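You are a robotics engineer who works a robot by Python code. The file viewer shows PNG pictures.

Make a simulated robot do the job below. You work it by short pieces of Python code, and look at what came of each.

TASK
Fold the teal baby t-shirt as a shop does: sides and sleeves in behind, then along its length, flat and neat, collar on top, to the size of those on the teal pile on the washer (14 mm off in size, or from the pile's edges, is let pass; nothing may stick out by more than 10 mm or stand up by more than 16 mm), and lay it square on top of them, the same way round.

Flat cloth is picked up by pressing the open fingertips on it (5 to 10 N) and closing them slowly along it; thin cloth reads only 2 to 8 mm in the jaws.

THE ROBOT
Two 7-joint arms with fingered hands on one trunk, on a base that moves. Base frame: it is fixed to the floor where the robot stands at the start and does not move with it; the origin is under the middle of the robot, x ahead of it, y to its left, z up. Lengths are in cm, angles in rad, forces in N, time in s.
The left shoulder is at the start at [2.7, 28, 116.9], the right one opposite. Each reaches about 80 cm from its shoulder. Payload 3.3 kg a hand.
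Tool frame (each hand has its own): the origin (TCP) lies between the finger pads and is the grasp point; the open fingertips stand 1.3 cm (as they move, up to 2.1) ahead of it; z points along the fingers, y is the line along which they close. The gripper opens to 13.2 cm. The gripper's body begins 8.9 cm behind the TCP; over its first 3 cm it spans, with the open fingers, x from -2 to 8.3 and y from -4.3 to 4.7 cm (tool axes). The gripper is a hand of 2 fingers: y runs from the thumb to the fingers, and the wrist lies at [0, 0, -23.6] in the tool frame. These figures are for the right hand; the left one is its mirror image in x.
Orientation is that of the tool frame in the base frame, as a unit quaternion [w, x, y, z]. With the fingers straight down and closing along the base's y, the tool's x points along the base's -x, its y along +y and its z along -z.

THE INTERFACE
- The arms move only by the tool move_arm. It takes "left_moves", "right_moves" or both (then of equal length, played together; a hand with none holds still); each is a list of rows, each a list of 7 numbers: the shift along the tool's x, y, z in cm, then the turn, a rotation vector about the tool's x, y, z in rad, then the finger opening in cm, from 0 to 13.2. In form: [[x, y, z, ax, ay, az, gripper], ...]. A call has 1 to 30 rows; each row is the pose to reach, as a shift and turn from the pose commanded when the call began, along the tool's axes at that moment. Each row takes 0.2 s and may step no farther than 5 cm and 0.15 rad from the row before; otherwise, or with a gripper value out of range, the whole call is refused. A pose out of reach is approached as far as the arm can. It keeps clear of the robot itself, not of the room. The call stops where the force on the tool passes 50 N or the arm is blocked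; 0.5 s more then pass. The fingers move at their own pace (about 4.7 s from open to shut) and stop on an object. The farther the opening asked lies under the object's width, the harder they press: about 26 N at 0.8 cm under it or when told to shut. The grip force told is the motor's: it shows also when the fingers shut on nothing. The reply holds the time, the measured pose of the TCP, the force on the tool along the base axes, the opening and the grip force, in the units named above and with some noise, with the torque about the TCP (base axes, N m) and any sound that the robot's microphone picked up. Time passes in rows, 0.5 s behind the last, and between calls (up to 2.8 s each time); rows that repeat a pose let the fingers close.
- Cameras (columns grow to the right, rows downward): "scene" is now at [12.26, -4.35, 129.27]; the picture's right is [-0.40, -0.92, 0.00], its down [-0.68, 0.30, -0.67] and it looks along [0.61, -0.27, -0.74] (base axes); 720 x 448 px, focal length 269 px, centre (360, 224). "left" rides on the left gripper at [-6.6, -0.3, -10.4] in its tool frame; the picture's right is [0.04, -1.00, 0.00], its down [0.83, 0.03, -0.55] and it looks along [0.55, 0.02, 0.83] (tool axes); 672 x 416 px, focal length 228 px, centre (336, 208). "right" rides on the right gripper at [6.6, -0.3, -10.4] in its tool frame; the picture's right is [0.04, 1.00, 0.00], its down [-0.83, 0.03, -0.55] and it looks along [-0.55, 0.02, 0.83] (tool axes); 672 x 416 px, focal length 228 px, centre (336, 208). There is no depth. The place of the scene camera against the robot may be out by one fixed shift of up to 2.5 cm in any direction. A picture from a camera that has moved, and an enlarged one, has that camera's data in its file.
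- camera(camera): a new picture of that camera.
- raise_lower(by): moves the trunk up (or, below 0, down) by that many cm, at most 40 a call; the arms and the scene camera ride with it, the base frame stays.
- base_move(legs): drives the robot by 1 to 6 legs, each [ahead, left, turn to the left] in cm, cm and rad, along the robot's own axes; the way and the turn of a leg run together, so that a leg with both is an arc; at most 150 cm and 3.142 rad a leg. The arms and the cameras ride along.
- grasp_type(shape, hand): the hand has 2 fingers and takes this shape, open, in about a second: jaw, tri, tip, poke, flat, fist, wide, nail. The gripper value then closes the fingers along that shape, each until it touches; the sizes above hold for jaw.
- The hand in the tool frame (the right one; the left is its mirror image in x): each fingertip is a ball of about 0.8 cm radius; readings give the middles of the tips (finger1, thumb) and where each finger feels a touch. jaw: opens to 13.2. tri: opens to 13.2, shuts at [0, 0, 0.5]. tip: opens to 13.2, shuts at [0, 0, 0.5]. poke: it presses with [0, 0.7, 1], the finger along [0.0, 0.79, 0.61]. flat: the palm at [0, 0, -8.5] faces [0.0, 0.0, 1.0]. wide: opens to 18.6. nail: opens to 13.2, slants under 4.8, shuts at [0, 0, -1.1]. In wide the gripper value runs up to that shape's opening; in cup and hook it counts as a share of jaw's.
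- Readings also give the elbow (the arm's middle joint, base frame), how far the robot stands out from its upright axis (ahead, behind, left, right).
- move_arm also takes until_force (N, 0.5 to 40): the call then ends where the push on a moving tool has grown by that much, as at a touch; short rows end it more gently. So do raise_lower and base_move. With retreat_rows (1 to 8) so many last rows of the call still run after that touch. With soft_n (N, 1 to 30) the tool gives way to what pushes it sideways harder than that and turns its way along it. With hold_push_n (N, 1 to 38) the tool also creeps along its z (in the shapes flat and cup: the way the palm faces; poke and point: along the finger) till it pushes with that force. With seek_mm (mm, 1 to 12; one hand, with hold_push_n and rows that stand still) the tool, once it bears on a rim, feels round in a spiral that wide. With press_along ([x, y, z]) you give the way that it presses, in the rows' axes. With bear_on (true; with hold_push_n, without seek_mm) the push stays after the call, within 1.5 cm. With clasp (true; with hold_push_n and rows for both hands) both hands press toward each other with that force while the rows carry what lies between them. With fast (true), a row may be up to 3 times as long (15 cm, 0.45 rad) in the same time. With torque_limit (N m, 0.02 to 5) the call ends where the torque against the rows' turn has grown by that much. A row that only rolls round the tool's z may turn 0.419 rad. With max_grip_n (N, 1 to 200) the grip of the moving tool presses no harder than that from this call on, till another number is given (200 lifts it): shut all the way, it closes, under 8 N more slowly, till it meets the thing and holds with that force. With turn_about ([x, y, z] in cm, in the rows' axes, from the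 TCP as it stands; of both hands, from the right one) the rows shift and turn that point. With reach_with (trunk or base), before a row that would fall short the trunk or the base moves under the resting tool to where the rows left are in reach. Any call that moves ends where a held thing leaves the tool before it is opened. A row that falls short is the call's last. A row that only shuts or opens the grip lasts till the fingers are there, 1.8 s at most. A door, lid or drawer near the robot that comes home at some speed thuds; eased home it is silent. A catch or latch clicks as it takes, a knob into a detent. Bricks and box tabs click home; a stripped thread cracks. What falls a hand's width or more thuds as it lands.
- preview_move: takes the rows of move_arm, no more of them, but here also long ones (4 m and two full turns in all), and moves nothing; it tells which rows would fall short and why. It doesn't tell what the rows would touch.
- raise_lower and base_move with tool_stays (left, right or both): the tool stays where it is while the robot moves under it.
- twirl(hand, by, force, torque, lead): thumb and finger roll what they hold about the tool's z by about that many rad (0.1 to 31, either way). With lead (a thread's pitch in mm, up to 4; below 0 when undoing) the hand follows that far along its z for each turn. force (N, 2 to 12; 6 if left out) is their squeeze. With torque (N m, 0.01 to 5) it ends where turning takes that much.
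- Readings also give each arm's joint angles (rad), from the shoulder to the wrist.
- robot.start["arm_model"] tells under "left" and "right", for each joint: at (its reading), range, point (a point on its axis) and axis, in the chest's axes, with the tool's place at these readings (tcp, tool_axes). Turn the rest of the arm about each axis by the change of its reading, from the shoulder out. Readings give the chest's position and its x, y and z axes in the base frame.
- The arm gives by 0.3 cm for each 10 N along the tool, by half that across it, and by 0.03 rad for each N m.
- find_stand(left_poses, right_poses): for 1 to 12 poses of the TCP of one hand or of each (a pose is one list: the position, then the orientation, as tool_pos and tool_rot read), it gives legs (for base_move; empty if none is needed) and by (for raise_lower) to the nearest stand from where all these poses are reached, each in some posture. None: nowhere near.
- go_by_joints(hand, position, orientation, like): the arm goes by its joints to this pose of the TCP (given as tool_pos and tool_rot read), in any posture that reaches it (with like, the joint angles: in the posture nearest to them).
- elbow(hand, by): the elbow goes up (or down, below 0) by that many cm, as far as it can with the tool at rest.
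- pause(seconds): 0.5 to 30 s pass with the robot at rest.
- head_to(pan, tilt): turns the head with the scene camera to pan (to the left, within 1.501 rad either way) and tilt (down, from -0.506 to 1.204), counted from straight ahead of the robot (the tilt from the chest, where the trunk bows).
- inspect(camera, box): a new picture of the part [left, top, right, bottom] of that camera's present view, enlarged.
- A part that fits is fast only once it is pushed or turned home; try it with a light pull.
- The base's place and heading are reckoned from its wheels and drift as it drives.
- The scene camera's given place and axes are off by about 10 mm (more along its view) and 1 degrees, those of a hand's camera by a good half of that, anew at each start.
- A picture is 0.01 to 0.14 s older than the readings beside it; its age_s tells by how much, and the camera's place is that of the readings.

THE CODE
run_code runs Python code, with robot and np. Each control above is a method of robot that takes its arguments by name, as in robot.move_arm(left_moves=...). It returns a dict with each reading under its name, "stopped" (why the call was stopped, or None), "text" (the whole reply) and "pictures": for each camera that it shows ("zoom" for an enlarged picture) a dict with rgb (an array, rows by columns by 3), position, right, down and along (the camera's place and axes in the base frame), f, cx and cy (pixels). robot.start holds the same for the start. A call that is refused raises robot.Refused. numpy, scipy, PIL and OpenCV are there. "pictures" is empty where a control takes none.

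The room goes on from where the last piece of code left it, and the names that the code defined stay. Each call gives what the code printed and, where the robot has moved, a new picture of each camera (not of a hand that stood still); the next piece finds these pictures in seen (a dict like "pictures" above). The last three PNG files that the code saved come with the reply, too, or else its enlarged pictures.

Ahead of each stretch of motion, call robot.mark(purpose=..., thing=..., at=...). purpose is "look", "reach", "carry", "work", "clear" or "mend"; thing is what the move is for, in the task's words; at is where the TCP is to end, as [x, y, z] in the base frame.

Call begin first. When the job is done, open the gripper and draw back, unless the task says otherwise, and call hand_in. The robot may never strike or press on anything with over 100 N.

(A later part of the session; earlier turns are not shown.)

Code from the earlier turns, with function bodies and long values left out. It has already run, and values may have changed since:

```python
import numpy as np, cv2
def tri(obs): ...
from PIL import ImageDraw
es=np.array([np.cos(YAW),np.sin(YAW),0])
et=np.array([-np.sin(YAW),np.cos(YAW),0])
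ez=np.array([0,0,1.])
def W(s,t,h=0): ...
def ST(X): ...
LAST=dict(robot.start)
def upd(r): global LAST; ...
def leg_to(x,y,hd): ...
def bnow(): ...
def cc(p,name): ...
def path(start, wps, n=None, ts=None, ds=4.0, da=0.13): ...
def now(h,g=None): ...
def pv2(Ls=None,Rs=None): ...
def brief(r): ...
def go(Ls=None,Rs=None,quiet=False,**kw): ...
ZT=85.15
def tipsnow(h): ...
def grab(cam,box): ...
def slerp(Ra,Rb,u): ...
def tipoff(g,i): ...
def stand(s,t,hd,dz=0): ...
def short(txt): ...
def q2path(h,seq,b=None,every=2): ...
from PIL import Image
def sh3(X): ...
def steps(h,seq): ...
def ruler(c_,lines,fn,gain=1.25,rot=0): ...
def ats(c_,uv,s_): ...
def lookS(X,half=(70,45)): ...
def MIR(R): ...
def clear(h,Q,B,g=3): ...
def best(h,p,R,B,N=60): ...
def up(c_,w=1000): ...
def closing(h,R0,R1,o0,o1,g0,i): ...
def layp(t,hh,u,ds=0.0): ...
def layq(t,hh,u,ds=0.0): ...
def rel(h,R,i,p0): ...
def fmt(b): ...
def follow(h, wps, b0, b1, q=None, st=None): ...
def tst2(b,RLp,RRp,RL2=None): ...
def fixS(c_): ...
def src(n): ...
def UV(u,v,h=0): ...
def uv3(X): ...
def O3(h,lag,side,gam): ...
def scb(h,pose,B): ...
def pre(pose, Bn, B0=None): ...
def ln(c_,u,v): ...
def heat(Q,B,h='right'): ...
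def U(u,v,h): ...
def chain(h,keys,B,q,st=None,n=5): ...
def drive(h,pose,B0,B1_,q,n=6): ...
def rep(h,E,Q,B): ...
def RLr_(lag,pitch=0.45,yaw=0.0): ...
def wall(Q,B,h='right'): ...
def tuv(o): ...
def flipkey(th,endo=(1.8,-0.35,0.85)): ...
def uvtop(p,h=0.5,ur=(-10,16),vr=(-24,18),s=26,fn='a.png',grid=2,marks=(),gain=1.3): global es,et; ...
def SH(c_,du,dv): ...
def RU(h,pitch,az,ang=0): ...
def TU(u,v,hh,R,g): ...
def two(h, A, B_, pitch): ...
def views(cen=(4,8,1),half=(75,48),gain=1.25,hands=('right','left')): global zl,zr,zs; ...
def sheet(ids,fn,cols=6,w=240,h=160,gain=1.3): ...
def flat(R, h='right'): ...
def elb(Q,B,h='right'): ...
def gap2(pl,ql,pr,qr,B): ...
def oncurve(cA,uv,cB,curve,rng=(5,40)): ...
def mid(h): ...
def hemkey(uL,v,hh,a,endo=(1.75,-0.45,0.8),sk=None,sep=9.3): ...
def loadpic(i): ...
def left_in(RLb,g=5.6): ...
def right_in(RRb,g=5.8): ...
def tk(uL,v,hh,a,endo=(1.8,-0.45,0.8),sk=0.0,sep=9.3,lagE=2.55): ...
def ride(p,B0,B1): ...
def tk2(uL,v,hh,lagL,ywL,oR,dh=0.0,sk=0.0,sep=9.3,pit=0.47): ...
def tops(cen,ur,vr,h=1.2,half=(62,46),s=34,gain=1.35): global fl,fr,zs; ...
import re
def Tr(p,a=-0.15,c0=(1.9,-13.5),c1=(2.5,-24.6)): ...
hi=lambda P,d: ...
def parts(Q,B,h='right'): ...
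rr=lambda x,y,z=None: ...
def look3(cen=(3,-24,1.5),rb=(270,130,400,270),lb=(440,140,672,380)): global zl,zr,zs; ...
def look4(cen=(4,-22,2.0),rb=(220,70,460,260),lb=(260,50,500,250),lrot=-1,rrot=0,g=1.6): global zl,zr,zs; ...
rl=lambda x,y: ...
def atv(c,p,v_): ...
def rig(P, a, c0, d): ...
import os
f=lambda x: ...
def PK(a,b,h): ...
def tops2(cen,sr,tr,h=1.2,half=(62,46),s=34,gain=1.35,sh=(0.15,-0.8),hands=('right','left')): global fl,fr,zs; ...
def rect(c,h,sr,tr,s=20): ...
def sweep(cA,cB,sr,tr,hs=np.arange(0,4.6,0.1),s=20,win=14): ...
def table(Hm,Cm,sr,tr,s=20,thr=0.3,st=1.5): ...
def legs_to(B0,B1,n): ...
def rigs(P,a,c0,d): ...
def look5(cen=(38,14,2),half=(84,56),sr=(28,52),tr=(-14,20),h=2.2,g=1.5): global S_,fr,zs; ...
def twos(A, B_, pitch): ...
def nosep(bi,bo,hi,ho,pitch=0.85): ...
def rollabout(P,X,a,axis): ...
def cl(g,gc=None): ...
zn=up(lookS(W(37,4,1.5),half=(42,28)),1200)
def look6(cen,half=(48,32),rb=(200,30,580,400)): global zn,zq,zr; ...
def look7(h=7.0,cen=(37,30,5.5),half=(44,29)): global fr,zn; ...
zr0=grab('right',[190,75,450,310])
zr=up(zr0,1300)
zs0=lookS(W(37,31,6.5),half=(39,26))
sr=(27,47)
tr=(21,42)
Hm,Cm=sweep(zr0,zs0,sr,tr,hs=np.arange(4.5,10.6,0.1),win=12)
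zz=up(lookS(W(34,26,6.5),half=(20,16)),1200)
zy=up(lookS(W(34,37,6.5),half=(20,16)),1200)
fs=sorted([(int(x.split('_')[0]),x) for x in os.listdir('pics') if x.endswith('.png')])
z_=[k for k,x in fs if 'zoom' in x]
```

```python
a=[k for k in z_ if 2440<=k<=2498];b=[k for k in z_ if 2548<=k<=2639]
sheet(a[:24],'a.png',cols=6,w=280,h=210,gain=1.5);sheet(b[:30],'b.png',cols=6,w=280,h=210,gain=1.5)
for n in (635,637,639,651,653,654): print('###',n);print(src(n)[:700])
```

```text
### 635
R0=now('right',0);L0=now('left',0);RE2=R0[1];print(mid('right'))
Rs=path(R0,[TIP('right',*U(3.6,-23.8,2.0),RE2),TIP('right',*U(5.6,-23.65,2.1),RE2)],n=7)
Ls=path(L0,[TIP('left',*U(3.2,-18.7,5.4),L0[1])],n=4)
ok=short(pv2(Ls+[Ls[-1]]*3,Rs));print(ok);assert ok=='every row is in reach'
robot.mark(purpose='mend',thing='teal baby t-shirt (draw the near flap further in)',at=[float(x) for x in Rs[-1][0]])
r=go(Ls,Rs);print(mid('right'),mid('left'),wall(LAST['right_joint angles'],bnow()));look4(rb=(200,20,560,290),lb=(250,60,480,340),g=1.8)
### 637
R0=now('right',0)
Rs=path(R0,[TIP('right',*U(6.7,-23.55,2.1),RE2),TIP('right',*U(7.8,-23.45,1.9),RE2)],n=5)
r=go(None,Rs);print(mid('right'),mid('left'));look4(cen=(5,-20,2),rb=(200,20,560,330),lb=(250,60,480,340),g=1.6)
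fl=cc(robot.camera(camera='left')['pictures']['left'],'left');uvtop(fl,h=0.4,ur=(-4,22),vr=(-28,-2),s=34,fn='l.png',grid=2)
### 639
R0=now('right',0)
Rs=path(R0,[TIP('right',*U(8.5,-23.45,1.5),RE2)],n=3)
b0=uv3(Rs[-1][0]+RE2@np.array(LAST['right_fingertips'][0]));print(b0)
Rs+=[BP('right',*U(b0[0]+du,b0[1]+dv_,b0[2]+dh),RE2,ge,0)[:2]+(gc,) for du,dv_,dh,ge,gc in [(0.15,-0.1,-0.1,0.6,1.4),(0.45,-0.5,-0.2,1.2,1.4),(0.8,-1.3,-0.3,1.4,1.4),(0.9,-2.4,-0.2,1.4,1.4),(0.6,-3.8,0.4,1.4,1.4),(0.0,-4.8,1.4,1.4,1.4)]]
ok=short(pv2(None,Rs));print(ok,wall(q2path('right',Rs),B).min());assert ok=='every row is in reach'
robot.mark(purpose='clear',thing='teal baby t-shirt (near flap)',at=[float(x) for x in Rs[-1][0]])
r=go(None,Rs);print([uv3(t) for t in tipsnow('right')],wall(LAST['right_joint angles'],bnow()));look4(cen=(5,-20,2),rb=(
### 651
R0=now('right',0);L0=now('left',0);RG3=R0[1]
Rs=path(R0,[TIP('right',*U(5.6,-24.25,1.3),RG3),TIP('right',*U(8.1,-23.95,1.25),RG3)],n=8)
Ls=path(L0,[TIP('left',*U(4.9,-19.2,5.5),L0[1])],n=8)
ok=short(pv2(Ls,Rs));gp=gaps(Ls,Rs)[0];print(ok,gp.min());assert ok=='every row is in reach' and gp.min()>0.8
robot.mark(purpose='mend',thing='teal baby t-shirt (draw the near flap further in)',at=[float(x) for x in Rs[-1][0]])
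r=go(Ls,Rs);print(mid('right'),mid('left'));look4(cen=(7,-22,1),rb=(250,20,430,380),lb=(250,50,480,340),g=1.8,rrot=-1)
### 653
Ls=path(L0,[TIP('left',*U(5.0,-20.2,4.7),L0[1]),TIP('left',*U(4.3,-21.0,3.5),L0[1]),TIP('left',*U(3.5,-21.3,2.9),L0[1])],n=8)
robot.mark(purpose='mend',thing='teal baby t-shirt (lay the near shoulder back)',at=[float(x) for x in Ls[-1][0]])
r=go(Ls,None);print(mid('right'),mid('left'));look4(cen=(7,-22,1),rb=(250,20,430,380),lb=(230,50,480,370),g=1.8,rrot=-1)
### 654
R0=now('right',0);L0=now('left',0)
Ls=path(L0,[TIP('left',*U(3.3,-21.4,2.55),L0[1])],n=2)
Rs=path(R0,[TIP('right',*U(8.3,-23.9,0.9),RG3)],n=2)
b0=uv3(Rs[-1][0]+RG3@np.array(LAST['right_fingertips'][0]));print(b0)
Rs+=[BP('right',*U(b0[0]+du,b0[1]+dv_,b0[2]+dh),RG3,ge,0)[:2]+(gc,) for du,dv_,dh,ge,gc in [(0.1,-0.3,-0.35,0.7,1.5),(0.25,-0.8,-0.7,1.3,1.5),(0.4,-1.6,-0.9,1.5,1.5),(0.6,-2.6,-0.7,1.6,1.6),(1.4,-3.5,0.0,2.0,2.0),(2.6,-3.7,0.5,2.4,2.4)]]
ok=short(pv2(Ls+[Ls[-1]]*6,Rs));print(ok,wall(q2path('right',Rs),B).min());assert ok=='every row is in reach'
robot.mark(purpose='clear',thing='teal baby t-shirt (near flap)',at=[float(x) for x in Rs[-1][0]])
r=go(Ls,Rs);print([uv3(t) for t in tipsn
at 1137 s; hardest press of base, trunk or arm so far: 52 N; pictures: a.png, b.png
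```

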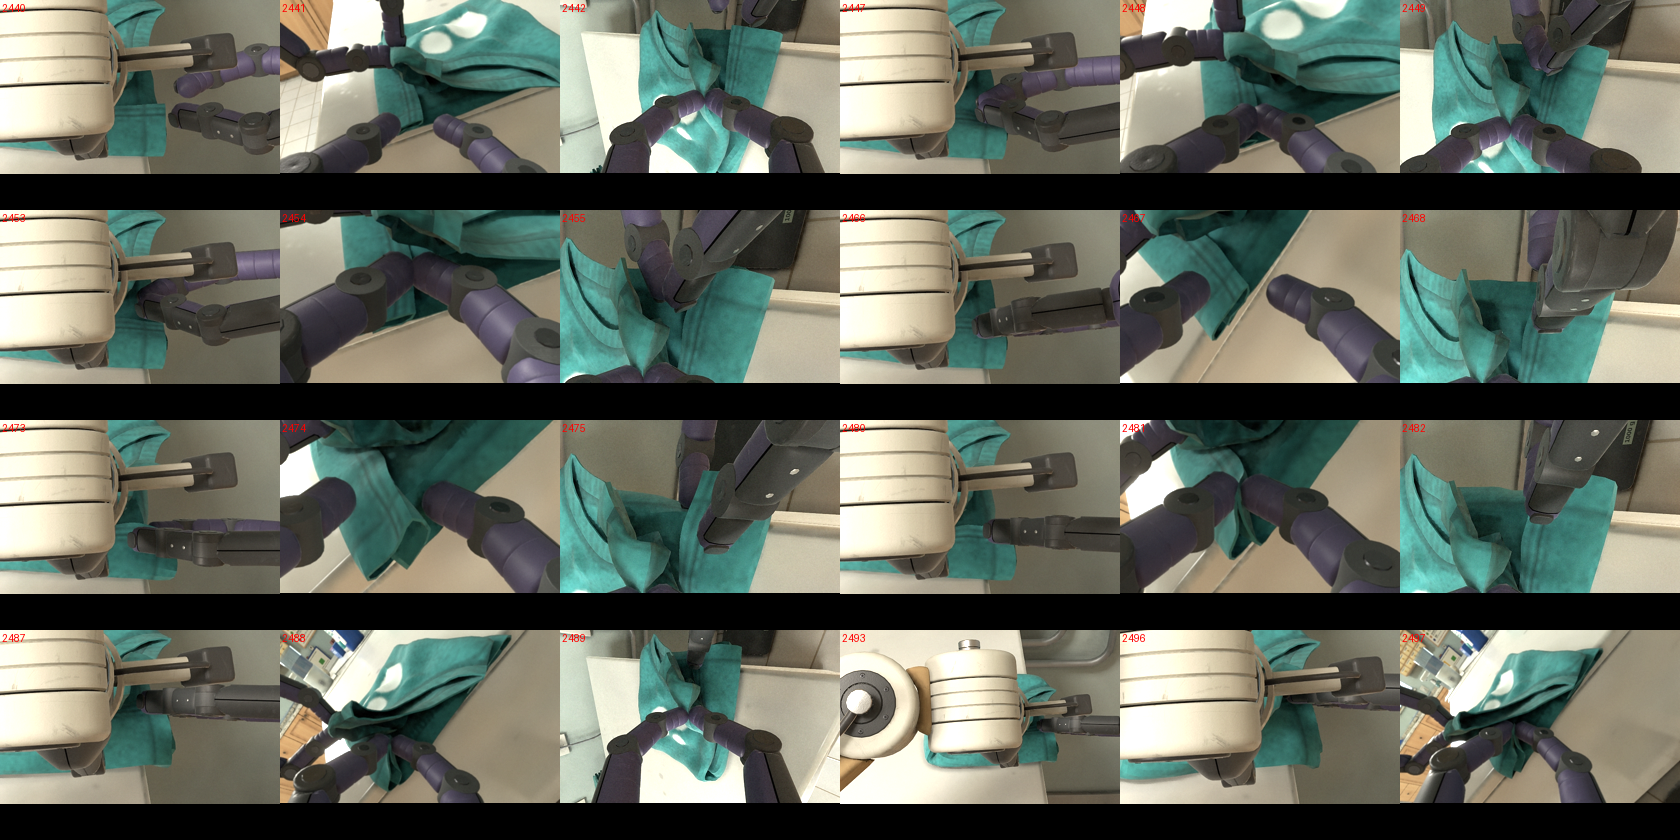

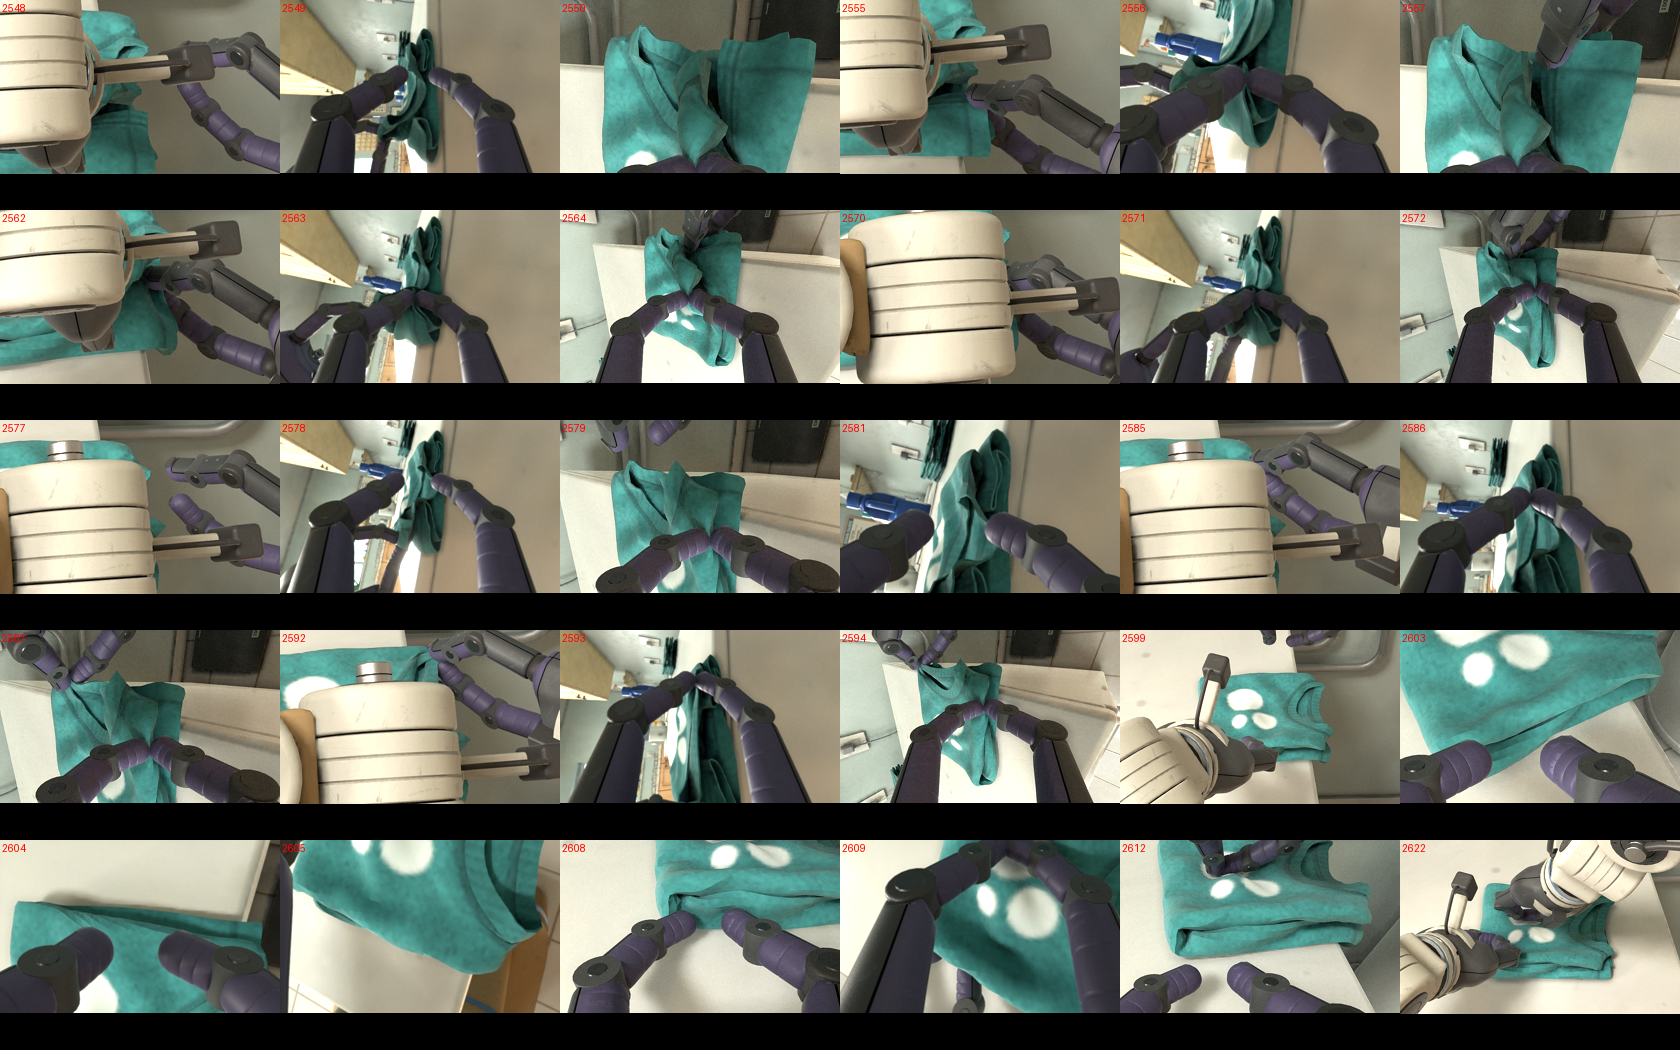

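```python
def RW(lean,tilt=0.0,cam=1,yw=0.055):
    # closing line along s; lean: fingers toward +t; tilt: fingers toward +s; cam=+1 camera on the +t side
    e1=np.cos(yw)*es+np.sin(yw)*et;e2=-np.sin(yw)*es+np.cos(yw)*et
    z=np.cos(tilt)*(-np.cos(lean)*ez+np.sin(lean)*e2)+np.sin(tilt)*e1;x=cam*(np.cos(lean)*e2+np.sin(lean)*ez)
    return np.c_[x,np.cross(z,x),z]
B=bnow()
for b_ in [(-44.5,21.2,0.983),(-43.7,28,1.25),(-43.7,22,1.45),(-43.7,30,1.57)]:
    BB=stand(*b_,B[3])
    for lean in (0,0.4,0.8):
        for cam in (1,-1):
            R=RW(lean,0.0,cam);p=W(37.3,26,6.3)+0.6*R[:,2]
            print(b_,lean,cam,best('right',p,R,BB))
```

```text
(-44.5, 21.2, 0.983) 0 1 None
(-44.5, 21.2, 0.983) 0 -1 None
(-44.5, 21.2, 0.983) 0.4 1 None
(-44.5, 21.2, 0.983) 0.4 -1 None
(-44.5, 21.2, 0.983) 0.8 1 None
(-44.5, 21.2, 0.983) 0.8 -1 None
(-43.7, 28, 1.25) 0 1 (np.float64(5.6), array([ 1.15,  1.08,  0.51,  0.32, -0.74, -1.71,  0.71]), np.float64(21.4), np.float64(13.3), np.float64(18.2))
(-43.7, 28, 1.25) 0 -1 (np.float64(5.4), array([ 1.15,  1.08,  0.5 ,  0.31, -0.75, -1.71, -2.43]), np.float64(21.4), np.float64(13.3), np.float64(18.3))
(-43.7, 28, 1.25) 0.4 1 (np.float64(4.9), array([ 0.98,  1.15,  1.07,  0.28, -0.68, -1.7 ,  0.46]), np.float64(23.4), np.float64(12.4), np.float64(18.5))
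(-43.7, 28, 1.25) 0.4 -1 (np.float64(6.5), array([-0.83,  1.88, -0.31,  0.65,  0.08,  1.19, -0.07]), np.float64(25.6), np.float64(10.4), np.float64(18.7))
(-43.7, 28, 1.25) 0.8 1 None
(-43.7, 28, 1.25) 0.8 -1 None
(-43.7, 22, 1.45) 0 1 (np.float64(6.6), array([-0.82,  2.02, -0.92,  0.73,  0.55,  1.08, -2.63]), np.float64(22.9), np.float64(13.3), np.float64(18.3))
(-43.7, 22, 1.45) 0 -1 (np.float64(8.8), array([-0.71,  2.02, -0.6 ,  0.79, -0.35,  1.08, -0.2 ]), np.float64(23.1), np.float64(13.3), np.float64(18.2))
(-43.7, 22, 1.45) 0.4 1 (np.float64(10.0), array([-0.16,  1.77, -0.7 ,  0.65, -0.63,  1.12,  2.5 ]), np.float64(25.7), np.float64(12.4), np.float64(18.9))
(-43.7, 22, 1.45) 0.4 -1 (np.float64(12.4), array([-0.14,  1.8 , -1.2 ,  0.72,  0.5 ,  1.11,  0.27]), np.float64(26.5), np.float64(10.4), np.float64(18.8))
(-43.7, 22, 1.45) 0.8 1 (np.float64(4.6), array([ 0.34,  1.24,  2.12,  0.3 , -0.42, -1.78,  0.07]), np.float64(24.6), np.float64(9.8), np.float64(18.5))
(-43.7, 22, 1.45) 0.8 -1 (np.float64(5.4), array([-0.76,  1.42, -0.07,  0.31,  0.42,  1.44,  0.07]), np.float64(26.1), np.float64(5.9), np.float64(18.7))
(-43.7, 30, 1.57) 0 1 (np.float64(12.2), array([ 0.11,  1.84, -1.3 ,  0.68, -0.75,  1.06,  2.39]), np.float64(16.1), np.float64(13.3), np.float64(18.7))
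(-43.7, 30, 1.57) 0 -1 (np.float64(13.8), array([ 0.13,  1.88, -1.37,  0.76, -0.6 ,  1.05, -0.62]), np.float64(16.6), np.float64(13.3), np.float64(18.6))
(-43.7, 30, 1.57) 0.4 1 (np.float64(7.3), array([ 1.01,  1.87, -2.13,  0.56, -0.23,  1.31,  2.64]), np.float64(18.2), np.float64(12.4), np.float64(18.6))
(-43.7, 30, 1.57) 0.4 -1 (np.float64(9.0), array([ 1.04,  1.84, -2.11,  0.5 , -0.38,  1.33, -0.63]), np.float64(17.7), np.float64(10.4), np.float64(18.7))
(-43.7, 30, 1.57) 0.8 1 None
(-43.7, 30, 1.57) 0.8 -1 None
at 1137 s; hardest press of base, trunk or arm so far: 52 N; pictures: none, as the robot has not moved
```

```python
def across(N,F,lean,cam=-1,zt=0.48):
    # N near ball, F far ball (work frame); lean: fingers toward +t; returns pose, and index of the near ball
    N=np.array(N,float);F=np.array(F,float);l=W(*F)-W(*N);L=np.linalg.norm(l);l/=L
    e2=np.cross(ez,l);e2/=np.linalg.norm(e2);dn=np.cross(l,e2)*-1;dn=dn if dn[2]<0 else -dn
    z=np.cos(lean)*dn+np.sin(lean)*e2;x=cam*(np.cos(lean)*e2-np.sin(lean)*dn);R=np.c_[x,np.cross(z,x),z]
    return (W(*(N+F)/2)-zt*z,R,float(L-1.63))
PIN=(35.6,27.3,7.0);qR=np.array(LAST['right_joint angles'])
for b_ in [(-44.5,21.2,0.983),(-44,24,1.15),(-44,24,1.3),(-44,22,1.45)]:
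    BB=stand(*b_,B[3])
    for lean in (0.2,0.5,0.8):
        for cam in (-1,1):
            K=[across((27.4,26.5,4.8),PIN,lean,cam),across((30.2,26.6,6.7),PIN,lean,cam)]
            E,Q=chain('right',K,BB,qR,st=now('right'),n=10)
            print(b_,lean,cam,E.max().round(1),Q[9].round(2),Q[-1].round(2),'' if E.max()<0.3 else best('right',K[1][0],K[1][1],BB) is not None)
```

```text
(-44.5, 21.2, 0.983) 0.2 -1 5.3 [ 1.68  0.93 -1.56  0.82 -1.33 -0.02 -0.91] [ 1.94  0.74 -2.49  0.7  -0.92  0.79 -0.61] True
(-44.5, 21.2, 0.983) 0.2 1 23.0 [ 2.16  0.83 -2.49  1.62 -0.98 -0.13 -2.92] [ 2.25  1.01 -2.49  1.72 -0.83 -0.05 -2.92] True
(-44.5, 21.2, 0.983) 0.5 -1 0.1 [ 1.57  1.16 -1.51  0.99 -1.1   0.23 -0.95] [ 1.71  0.76 -2.49  0.3  -0.69  1.21 -0.63] 
(-44.5, 21.2, 0.983) 0.5 1 24.2 [ 2.21  0.98 -2.49  1.7  -0.82 -0.19 -2.92] [ 2.22  1.14 -2.49  1.63 -0.57  0.05 -2.92] True
(-44.5, 21.2, 0.983) 0.8 -1 0.0 [ 1.39  1.25 -1.46  0.94 -0.82  0.58 -1.  ] [ 1.55  0.91 -2.2   0.3  -0.4   1.3  -0.55] 
(-44.5, 21.2, 0.983) 0.8 1 25.0 [ 2.22  1.22 -2.49  1.83 -0.52 -0.27 -2.92] [ 1.46  0.96 -2.36  0.3   0.48  1.28 -2.92] True
(-44, 24, 1.15) 0.2 -1 0.0 [ 2.15  1.39 -2.13  1.29 -1.25  0.03 -0.73] [ 1.95  0.97 -2.4   0.51 -1.3   0.72 -1.06] 
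(-44, 24, 1.15) 0.2 1 22.2 [ 2.35  1.21 -2.49  1.89 -1.31 -0.33 -2.92] [ 2.42  1.28 -2.49  1.88 -1.27 -0.23 -2.92] True
(-44, 24, 1.15) 0.5 -1 0.0 [ 2.14  1.6  -2.08  1.29 -1.09  0.22 -0.92] [ 1.97  1.19 -2.3   0.61 -1.16  0.83 -1.09] 
(-44, 24, 1.15) 0.5 1 0.0 [-0.73  2.3  -0.86  1.38  0.77  0.38 -2.92] [-0.86  2.1  -0.53  0.9   0.73  0.9  -2.73] 
(-44, 24, 1.15) 0.8 -1 0.0 [ 2.07  1.69 -2.16  1.18 -0.81  0.59 -1.01] [ 1.88  1.36 -2.31  0.68 -0.75  1.1  -0.9 ] 
(-44, 24, 1.15) 0.8 1 0.0 [-0.78  1.98 -0.74  1.11  1.02  0.5  -2.92] [-1.07  1.8   0.04  0.75  0.65  1.09 -2.92] 
(-44, 24, 1.3) 0.2 -1 0.0 [ 0.59  1.82 -0.76  1.48 -1.07  0.14 -0.64] [-0.49  1.88  0.09  0.93 -1.17  0.61 -0.88] 
(-44, 24, 1.3) 0.2 1 0.0 [-0.64  2.43 -1.06  1.58  0.54  0.34 -2.92] [-0.66  2.26 -0.95  1.16  0.57  0.81 -2.81] 
(-44, 24, 1.3) 0.5 -1 0.0 [ 0.92  1.93 -1.29  1.48 -0.66  0.42 -0.7 ] [ 0.08  1.77 -0.48  0.94 -0.96  0.81 -0.91] 
(-44, 24, 1.3) 0.5 1 0.0 [-0.63  2.21 -1.23  1.42  0.98  0.3  -2.92] [-0.57  1.99 -1.03  0.94  0.96  0.81 -2.66] 
(-44, 24, 1.3) 0.8 -1 0.0 [ 1.29  1.94 -1.73  1.32 -0.39  0.72 -0.77] [ 0.82  1.71 -1.31  0.87 -0.61  1.09 -0.82] 
(-44, 24, 1.3) 0.8 1 0.0 [-0.37  1.88 -1.31  1.12  1.18  0.46 -2.91] [-0.1   1.62 -1.09  0.62  1.03  1.11 -2.65] 
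(-44, 22, 1.45) 0.2 -1 0.0 [ 1.07  1.98 -1.24  1.54 -1.08  0.13 -0.66] [ 0.42  1.77 -0.58  0.9  -1.39  0.41 -1.05] 
(-44, 22, 1.45) 0.2 1 0.0 [-0.56  2.35 -1.33  1.61  0.67  0.29 -2.92] [-0.5   2.18 -1.27  1.2   0.7   0.75 -2.77] 
(-44, 22, 1.45) 0.5 -1 0.0 [ 1.47  2.1  -1.55  1.46 -0.97  0.32 -0.9 ] [ 1.01  1.81 -1.22  0.86 -1.22  0.7  -1.14] 
(-44, 22, 1.45) 0.5 1 0.0 [-0.47  2.12 -1.55  1.43  1.09  0.26 -2.92] [-0.25  1.92 -1.53  0.92  1.13  0.74 -2.58] 
(-44, 22, 1.45) 0.8 -1 0.0 [ 1.74  2.14 -1.75  1.23 -0.94  0.61 -1.16] [ 1.35  1.81 -1.72  0.72 -0.99  1.1  -1.16] 
(-44, 22, 1.45) 0.8 1 0.0 [ 0.07  1.82 -1.94  1.07  1.34  0.37 -2.85] [ 1.19  1.78 -2.4   0.7   1.01  1.1  -2.72]
at 1137 s; hardest press of base, trunk or arm so far: 52 N; pictures: none, as the robot has not moved
```

```python
print(robot.start['stands out'],LAST['stands out'])
fl=cc(robot.camera(camera='left')['pictures']['left'],'left');ruler(up(fl,1100),[],'a.png',1.3)
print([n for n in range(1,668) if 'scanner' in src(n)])
```

```text
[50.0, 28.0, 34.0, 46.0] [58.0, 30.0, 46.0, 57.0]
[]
at 1137 s; hardest press of base, trunk or arm so far: 52 N; pictures: a.png
```

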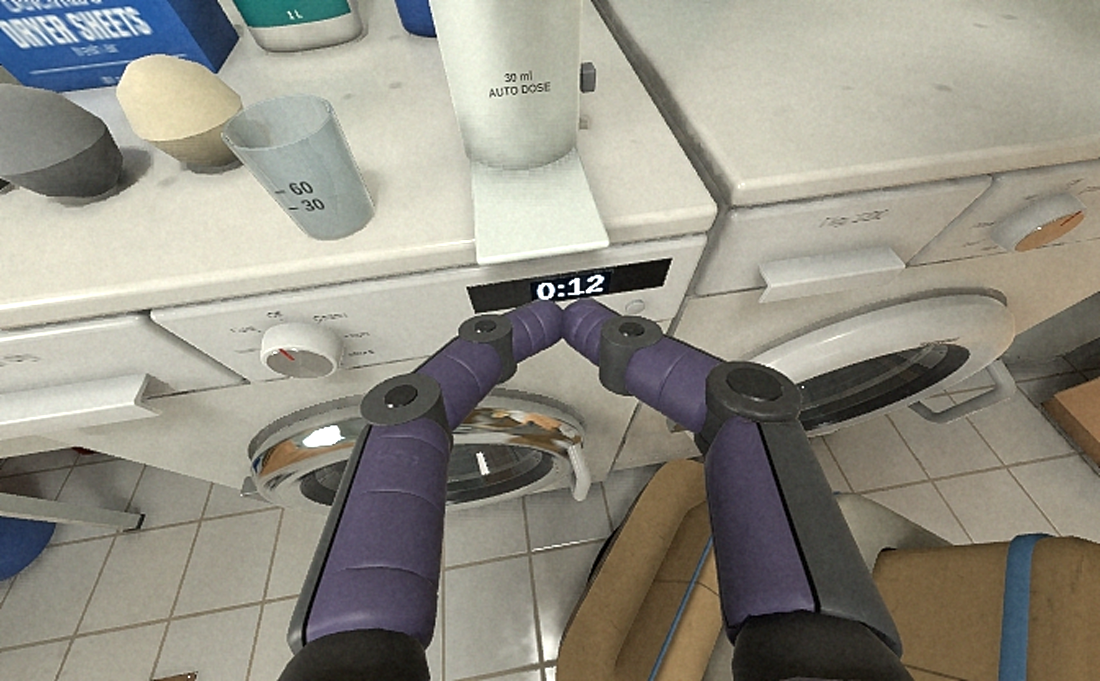

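```python
B=bnow();BN=stand(-43.0,23,1.45,B[3]);E,Q=drive('right',now('right'),B,BN,qR,n=6);print(E.round(2),Q[-1].round(2),[np.round(x,1) for x in clear('left',np.array([LAST['left_joint angles']]),BN)])
robot.mark(purpose='reach',thing='folded teal baby t-shirt (near side of the hem)',at=[float(x) for x in W(32,27,6.5)])
r=upd(robot.base_move(legs=[leg_to(*BN[:3])],tool_stays='right'));brief(r);B=bnow();print(B,ST(np.array([*B[:2],0])))
r=upd(robot.head_to(pan=-1.3,tilt=0.55))
look7(6.0)
```

```text
[0.01 0.01 0.09 3.21 0.02 0.  ] [ 0.47  2.04 -0.83  2.2  -1.14 -0.79 -1.47] [array([23.9]), array([37.7]), array([4.5])]
t=1139.7 stopped=None
L st=[-31.63  53.72] h=5.91 F=[1.2, 2.1, -1.3] w=0.04 g=2.8 q=[0.13, 0.46, -0.49, 2.4, -0.81, -0.75, 2.47] tips=[[-0.04, 0.58, 0.55], [-0.01, -0.66, 0.28]]
R st=[32.1  30.83] h=13.31 F=[-0.3, 0.2, 0.4] w=2.77 g=0.1 q=[2.33, 1.25, -2.4, 1.94, -1.46, -0.8, -1.46] tips=[[0.04, 2.13, 0.49], [0.0, -2.17, 0.41]]
hardest press of base, trunk or arm so far: 52 N
stops so far: 3
cut short: leg 1
(0.2, 0.93, 1.211, 0.269999999999996) [-43.43763425  21.78139241]
[27.87 30.56 24.05]
at 1141 s; hardest press of base, trunk or arm so far: 52 N; pictures: scene, left, s.png, a.png
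```

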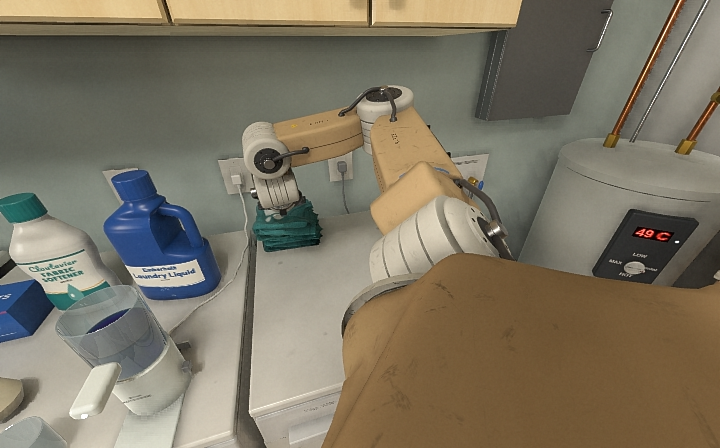

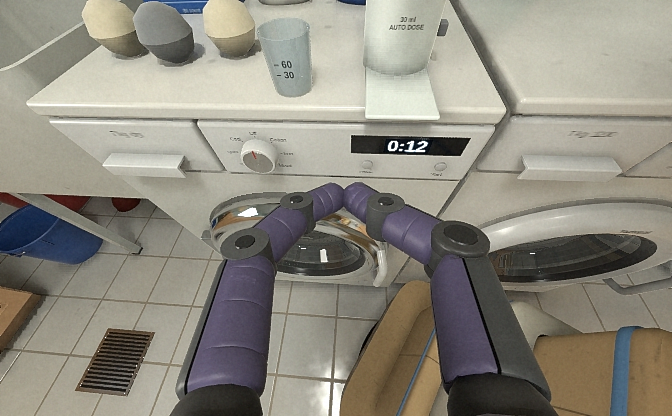

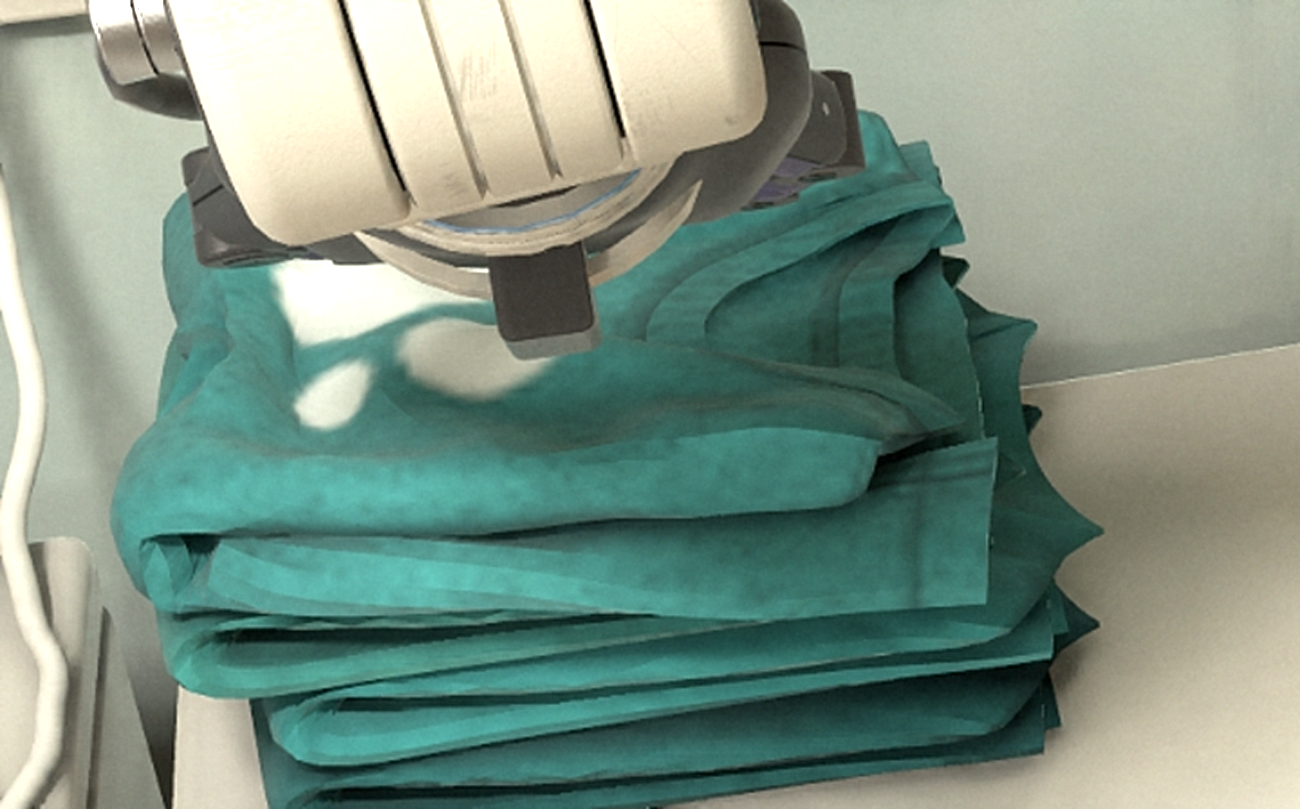

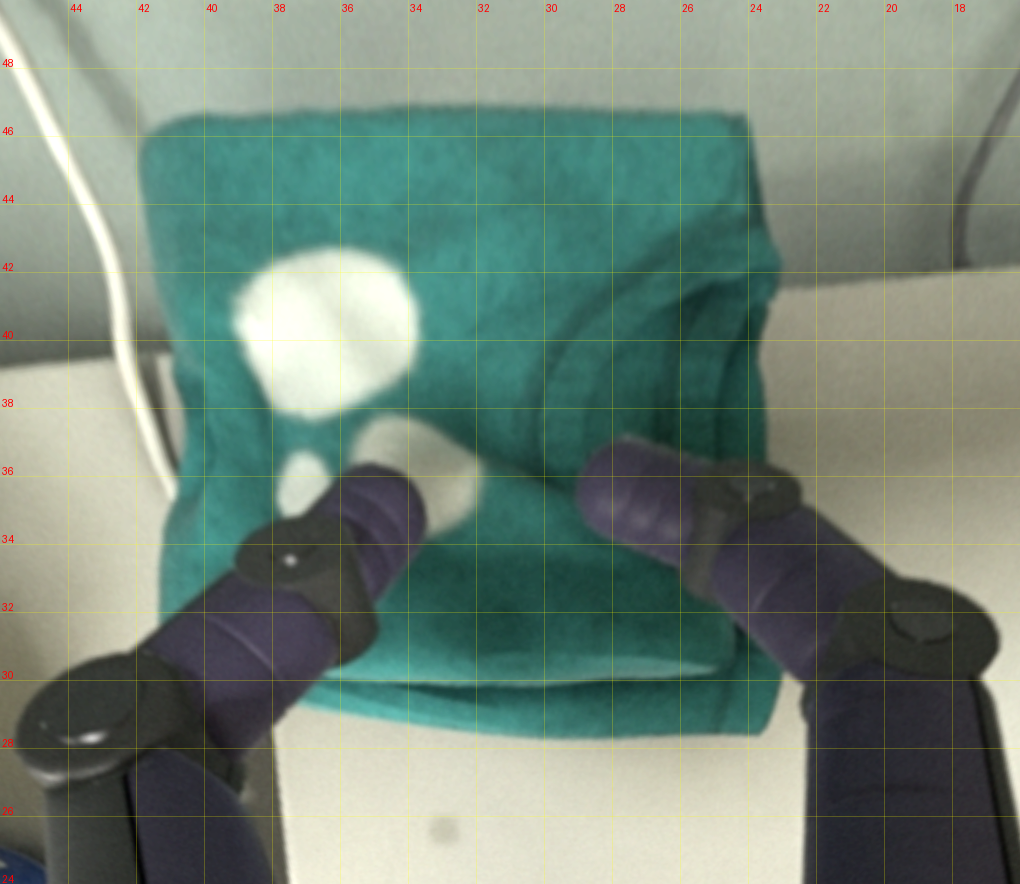

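```python
B=bnow();R0=now('right');LEAN=0.5
K0=across((27.3,26.5,4.9),PIN,LEAN);K1=across((30.2,26.6,6.7),PIN,LEAN)
Kh=(K0[0]+3.4*ez-0.4*es,K0[1],K0[2])
Rs=path(R0,[(0.5*(R0[0]+Kh[0])+1.5*ez,slerp(R0[1],Kh[1],0.55),5.0),Kh],n=14,ts=[7,14])
ok=short(pv2(None,Rs+[K0,K1]));Q=q2path('right',Rs+[K0,K1]);print(ok,steps('right',Rs),Q[[6,13,14,15]].round(2),K0[2],K1[2])
print(min(min((P[0]+P[1]@tipoff(P[2],i))[2]-ZT for i in (0,1)) for P in Rs),[sh3(K0[0]+K0[1]@tipoff(K0[2],i)) for i in (0,1)],sh3(K0[0]+K0[1]@np.array([6.6,0,-10.4])))
assert ok=='every row is in reach'
r=go(None,Rs);print([sh3(t) for t in tipsnow('right')])
zr=up(grab('right',[150,40,520,300]),1300);ruler(zr,[],'r.png',1.7)
```

```text
every row is in reach (np.float64(0.74), np.float64(0.149)) [[ 2.5   1.42 -2.26  1.57 -1.45 -0.23 -1.18]
 [ 2.57  1.69 -2.19  1.32 -1.38  0.07 -0.94]
 [ 2.53  1.7  -2.29  1.31 -1.24  0.1  -0.95]
 [ 2.28  1.33 -2.54  0.84 -1.1   0.72 -0.95]] 6.968837130682261 3.82343928177439
8.315874239496054 [array([27.36, 26.51,  4.92]), array([35.63, 27.3 ,  7.01])] [30.95 15.79 12.14]
t=1144.3 stopped=None
L st=[-31.62  53.74] h=5.91 F=[1.5, 2.3, -1.3] w=0.04 g=2.8 q=[0.13, 0.46, -0.48, 2.4, -0.81, -0.75, 2.47] tips=[[-0.04, 0.58, 0.55], [-0.01, -0.66, 0.28]]
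R st=[31.01 26.6 ] h=9.77 F=[-0.5, 0.1, 0.5] w=6.82 g=0.1 q=[2.37, 1.68, -2.0, 1.35, -1.38, 0.08, -0.91] tips=[[0.01, 4.2, 0.46], [0.01, -4.37, 0.39]]
right joints allow a turn about the tool's z of: [3.84, -2.094]
hardest press of base, trunk or arm so far: 52 N
stops so far: 3
[array([27.04, 26.43,  8.34]), array([35.3 , 27.18, 10.51])]
at 1144 s; hardest press of base, trunk or arm so far: 52 N; pictures: scene, right, r.png
```

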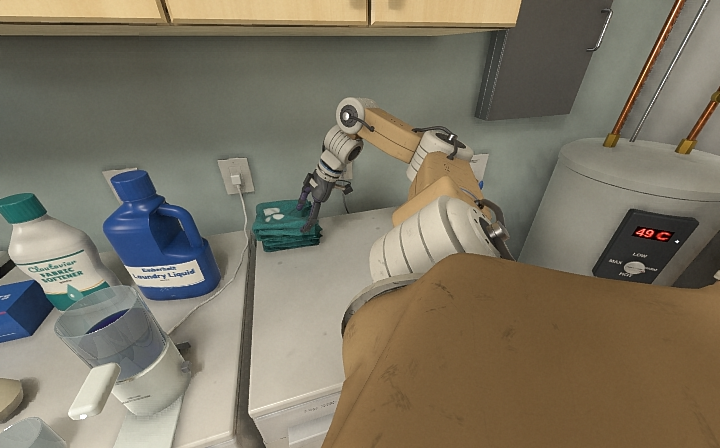

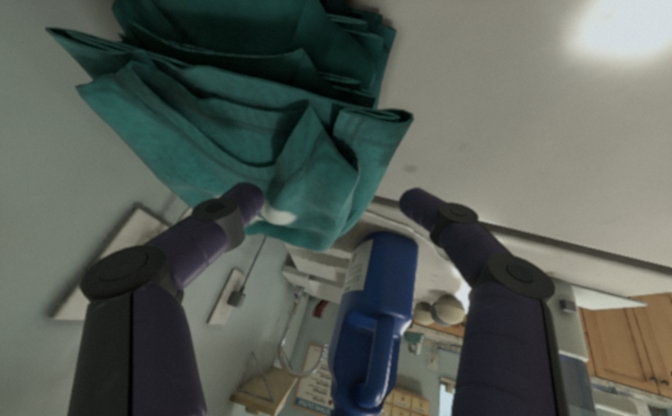

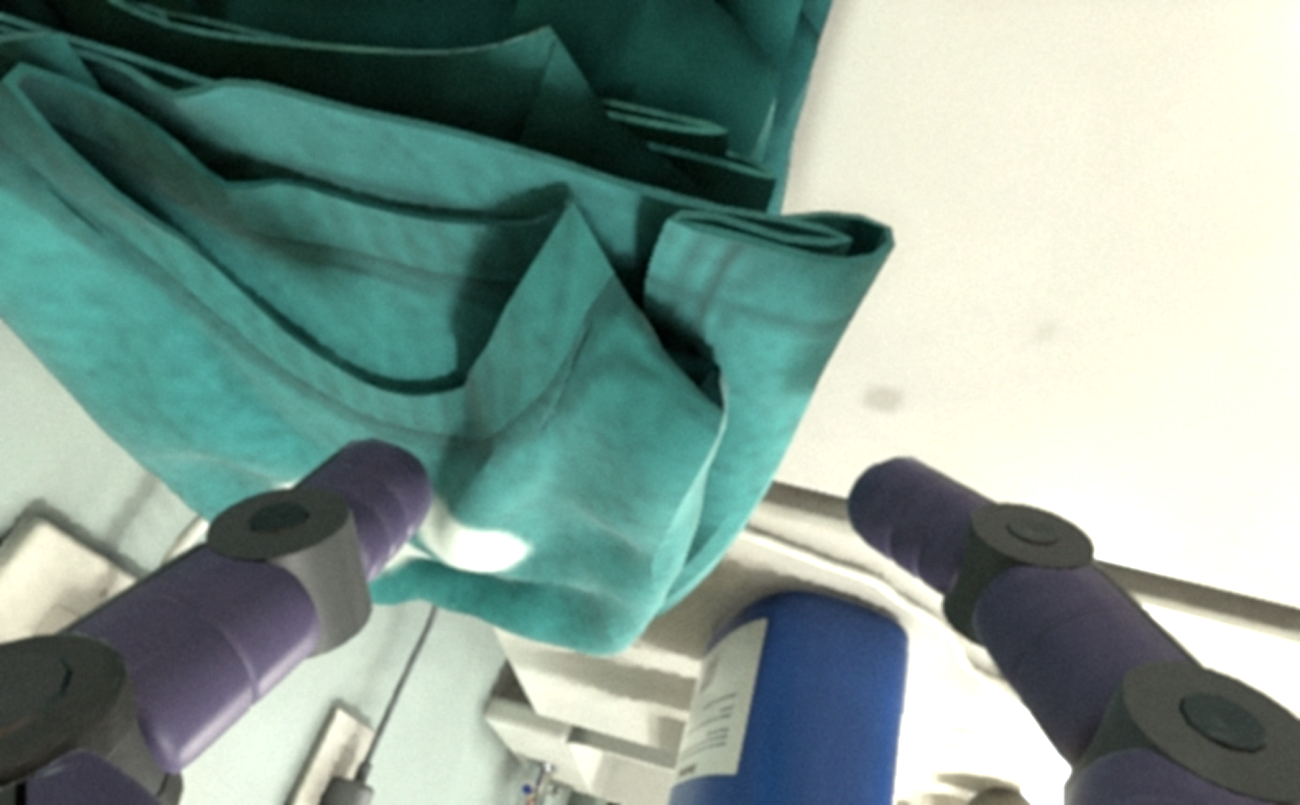

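```python
def endview(c,t=23.6,sr=(25,49),hr=(1,12),k=55,fn='a.png',gain=1.8,yw=0.0):
    ss=sr[0]+(np.arange(int((sr[1]-sr[0])*k))+.5)/k;hh=hr[1]-(np.arange(int((hr[1]-hr[0])*k))+.5)/k;Sg,Hg=np.meshgrid(ss[::-1],hh)
    X=W(0,t,0)+Sg[...,None]*es+Hg[...,None]*ez+((Sg-37)*yw)[...,None]*et;r_=X-c['position'];z=r_@c['along']
    im=cv2.remap(np.ascontiguousarray(c['rgb']),(c['cx']+c['f']*(r_@c['right'])/z-.5).astype('f4'),(c['cy']+c['f']*(r_@c['down'])/z-.5).astype('f4'),cv2.INTER_CUBIC)[:,::-1]
    I=Image.fromarray(np.clip(im*gain,0,255).astype('u1'));d=ImageDraw.Draw(I,'RGBA')
    for s_ in range(int(sr[0]),int(sr[1])): x=(s_-sr[0])*k;d.line([x,0,x,I.size[1]],fill=(255,255,0,50));d.text((x+2,2),str(s_),fill=(255,0,0,255))
    for h_ in range(int(hr[0]),int(hr[1])): y=(hr[1]-h_)*k;d.line([0,y,I.size[0],y],fill=(255,255,0,50));d.text((2,y-11),str(h_),fill=(255,0,0,255))
    I.save(fn)
zr0=grab('right',[20,0,450,266]);endview(zr0,yw=0.035);print(sh3(zr0['position']))
zn=up(lookS(W(37,30,6),half=(46,34)),1300);ruler(zn,[[t] for t in tipsnow('right')],'s.png',1.6)
```

```text
[30.62 16.44 15.13]
at 1144 s; hardest press of base, trunk or arm so far: 52 N; pictures: a.png, s.png
```

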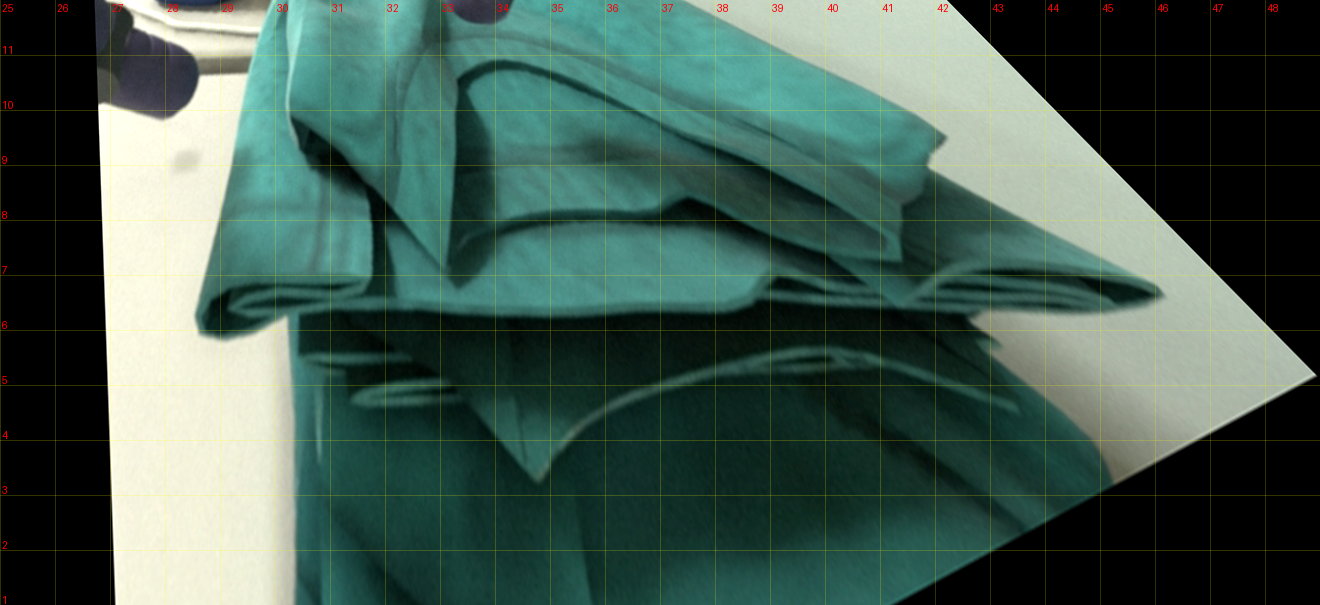

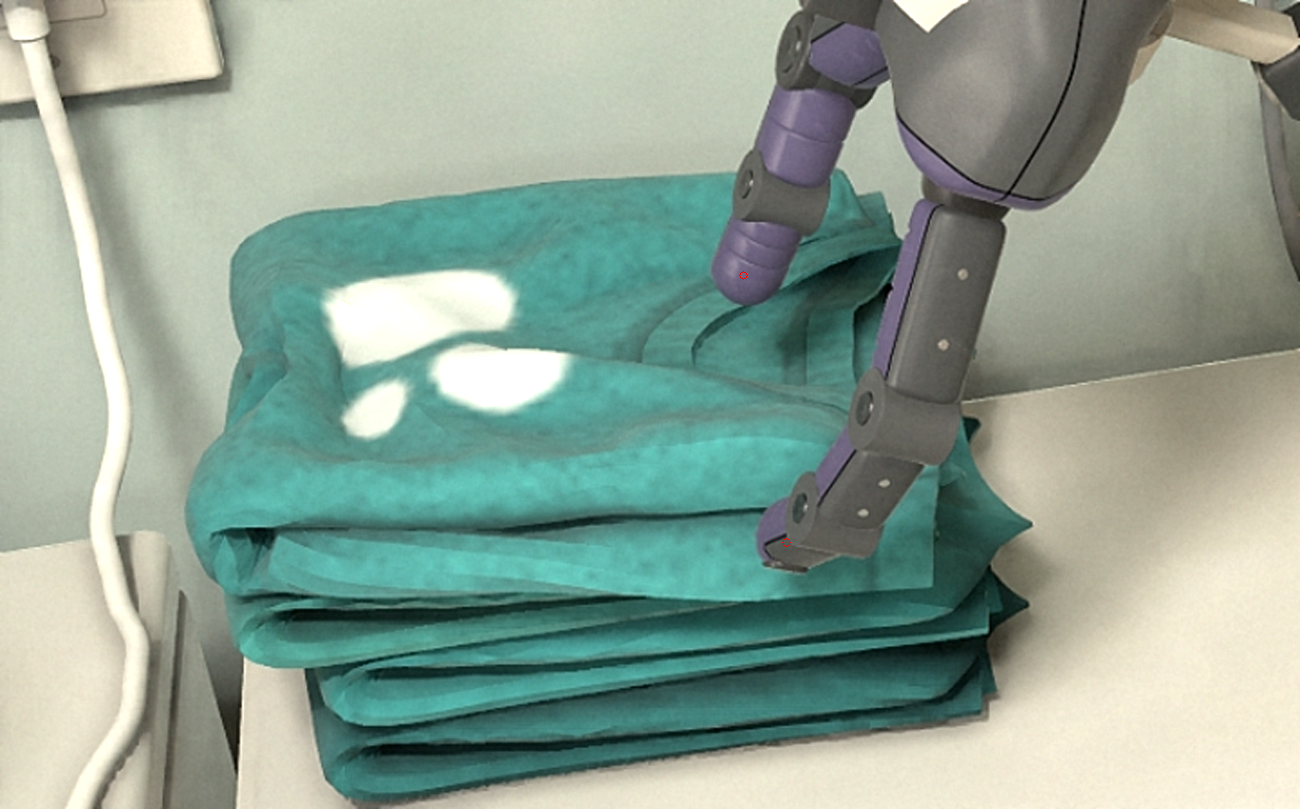

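```python
PIN=np.array([36.9,26.9,7.45]);K0=across((27.2,26.4,5.45),PIN,LEAN);K1=across((30.1,26.5,7.2),PIN,LEAN);R0=now('right')
print(short(pv2(None,[K0,K1])),q2path('right',[K0,K1]).round(2))
Rs=path(R0,[(K0[0]+2.0*ez,K0[1],K0[2]),(K0[0]+0.7*ez,K0[1],K0[2])],n=6,ts=[3.5,6])
r=go(None,Rs,quiet=True);print(r['right_ft_force'],[sh3(t) for t in tipsnow('right')])
r=go(None,[(K0[0]+dh*ez,K0[1],K0[2]) for dh in (0.5,0.3,0.15,0,-0.15,-0.3)],until_force=2.2);print([sh3(t) for t in tipsnow('right')])
def look8(t=23.6,box=(20,0,520,310)):
    global zr0,zn
    zr0=grab('right',list(box));endview(zr0,t=t,yw=0.035);print(sh3(zr0['position']))
    zn=up(lookS(W(37,30,6),half=(46,34)),1300);ruler(zn,[],'s.png',1.6)
look8()
```

```text
every row is in reach [[ 2.3   1.64 -2.13  1.25 -1.22  0.18 -0.9 ]
 [ 2.12  1.32 -2.29  0.73 -1.22  0.66 -1.  ]]
[-0.2, 0.2, 0.7] [array([27.17, 26.53,  6.16]), array([36.74, 26.97,  8.17])]
t=1148.1 stopped=None
L st=[-31.61  53.74] h=5.91 F=[1.5, 2.0, -1.4] w=0.06 g=3.0 q=[0.13, 0.46, -0.48, 2.4, -0.81, -0.75, 2.47] tips=[[0.02, 0.67, 0.45], [-0.01, -0.66, 0.28]]
R st=[32.02 26.42] h=6.64 F=[-0.3, 0.0, 0.4] w=8.07 g=0.1 q=[2.28, 1.65, -2.08, 1.26, -1.24, 0.17, -0.89] tips=[[-0.01, 4.88, 0.47], [0.02, -4.91, 0.38]]
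right joints allow a turn about the tool's z of: [3.84, -2.094]
hardest press of base, trunk or arm so far: 52 N
stops so far: 3
[array([27.31, 26.41,  5.27]), array([36.88, 26.85,  7.28])]
[31.49 16.31 12.03]
at 1148 s; hardest press of base, trunk or arm so far: 52 N; pictures: scene, right, a.png, s.png
```

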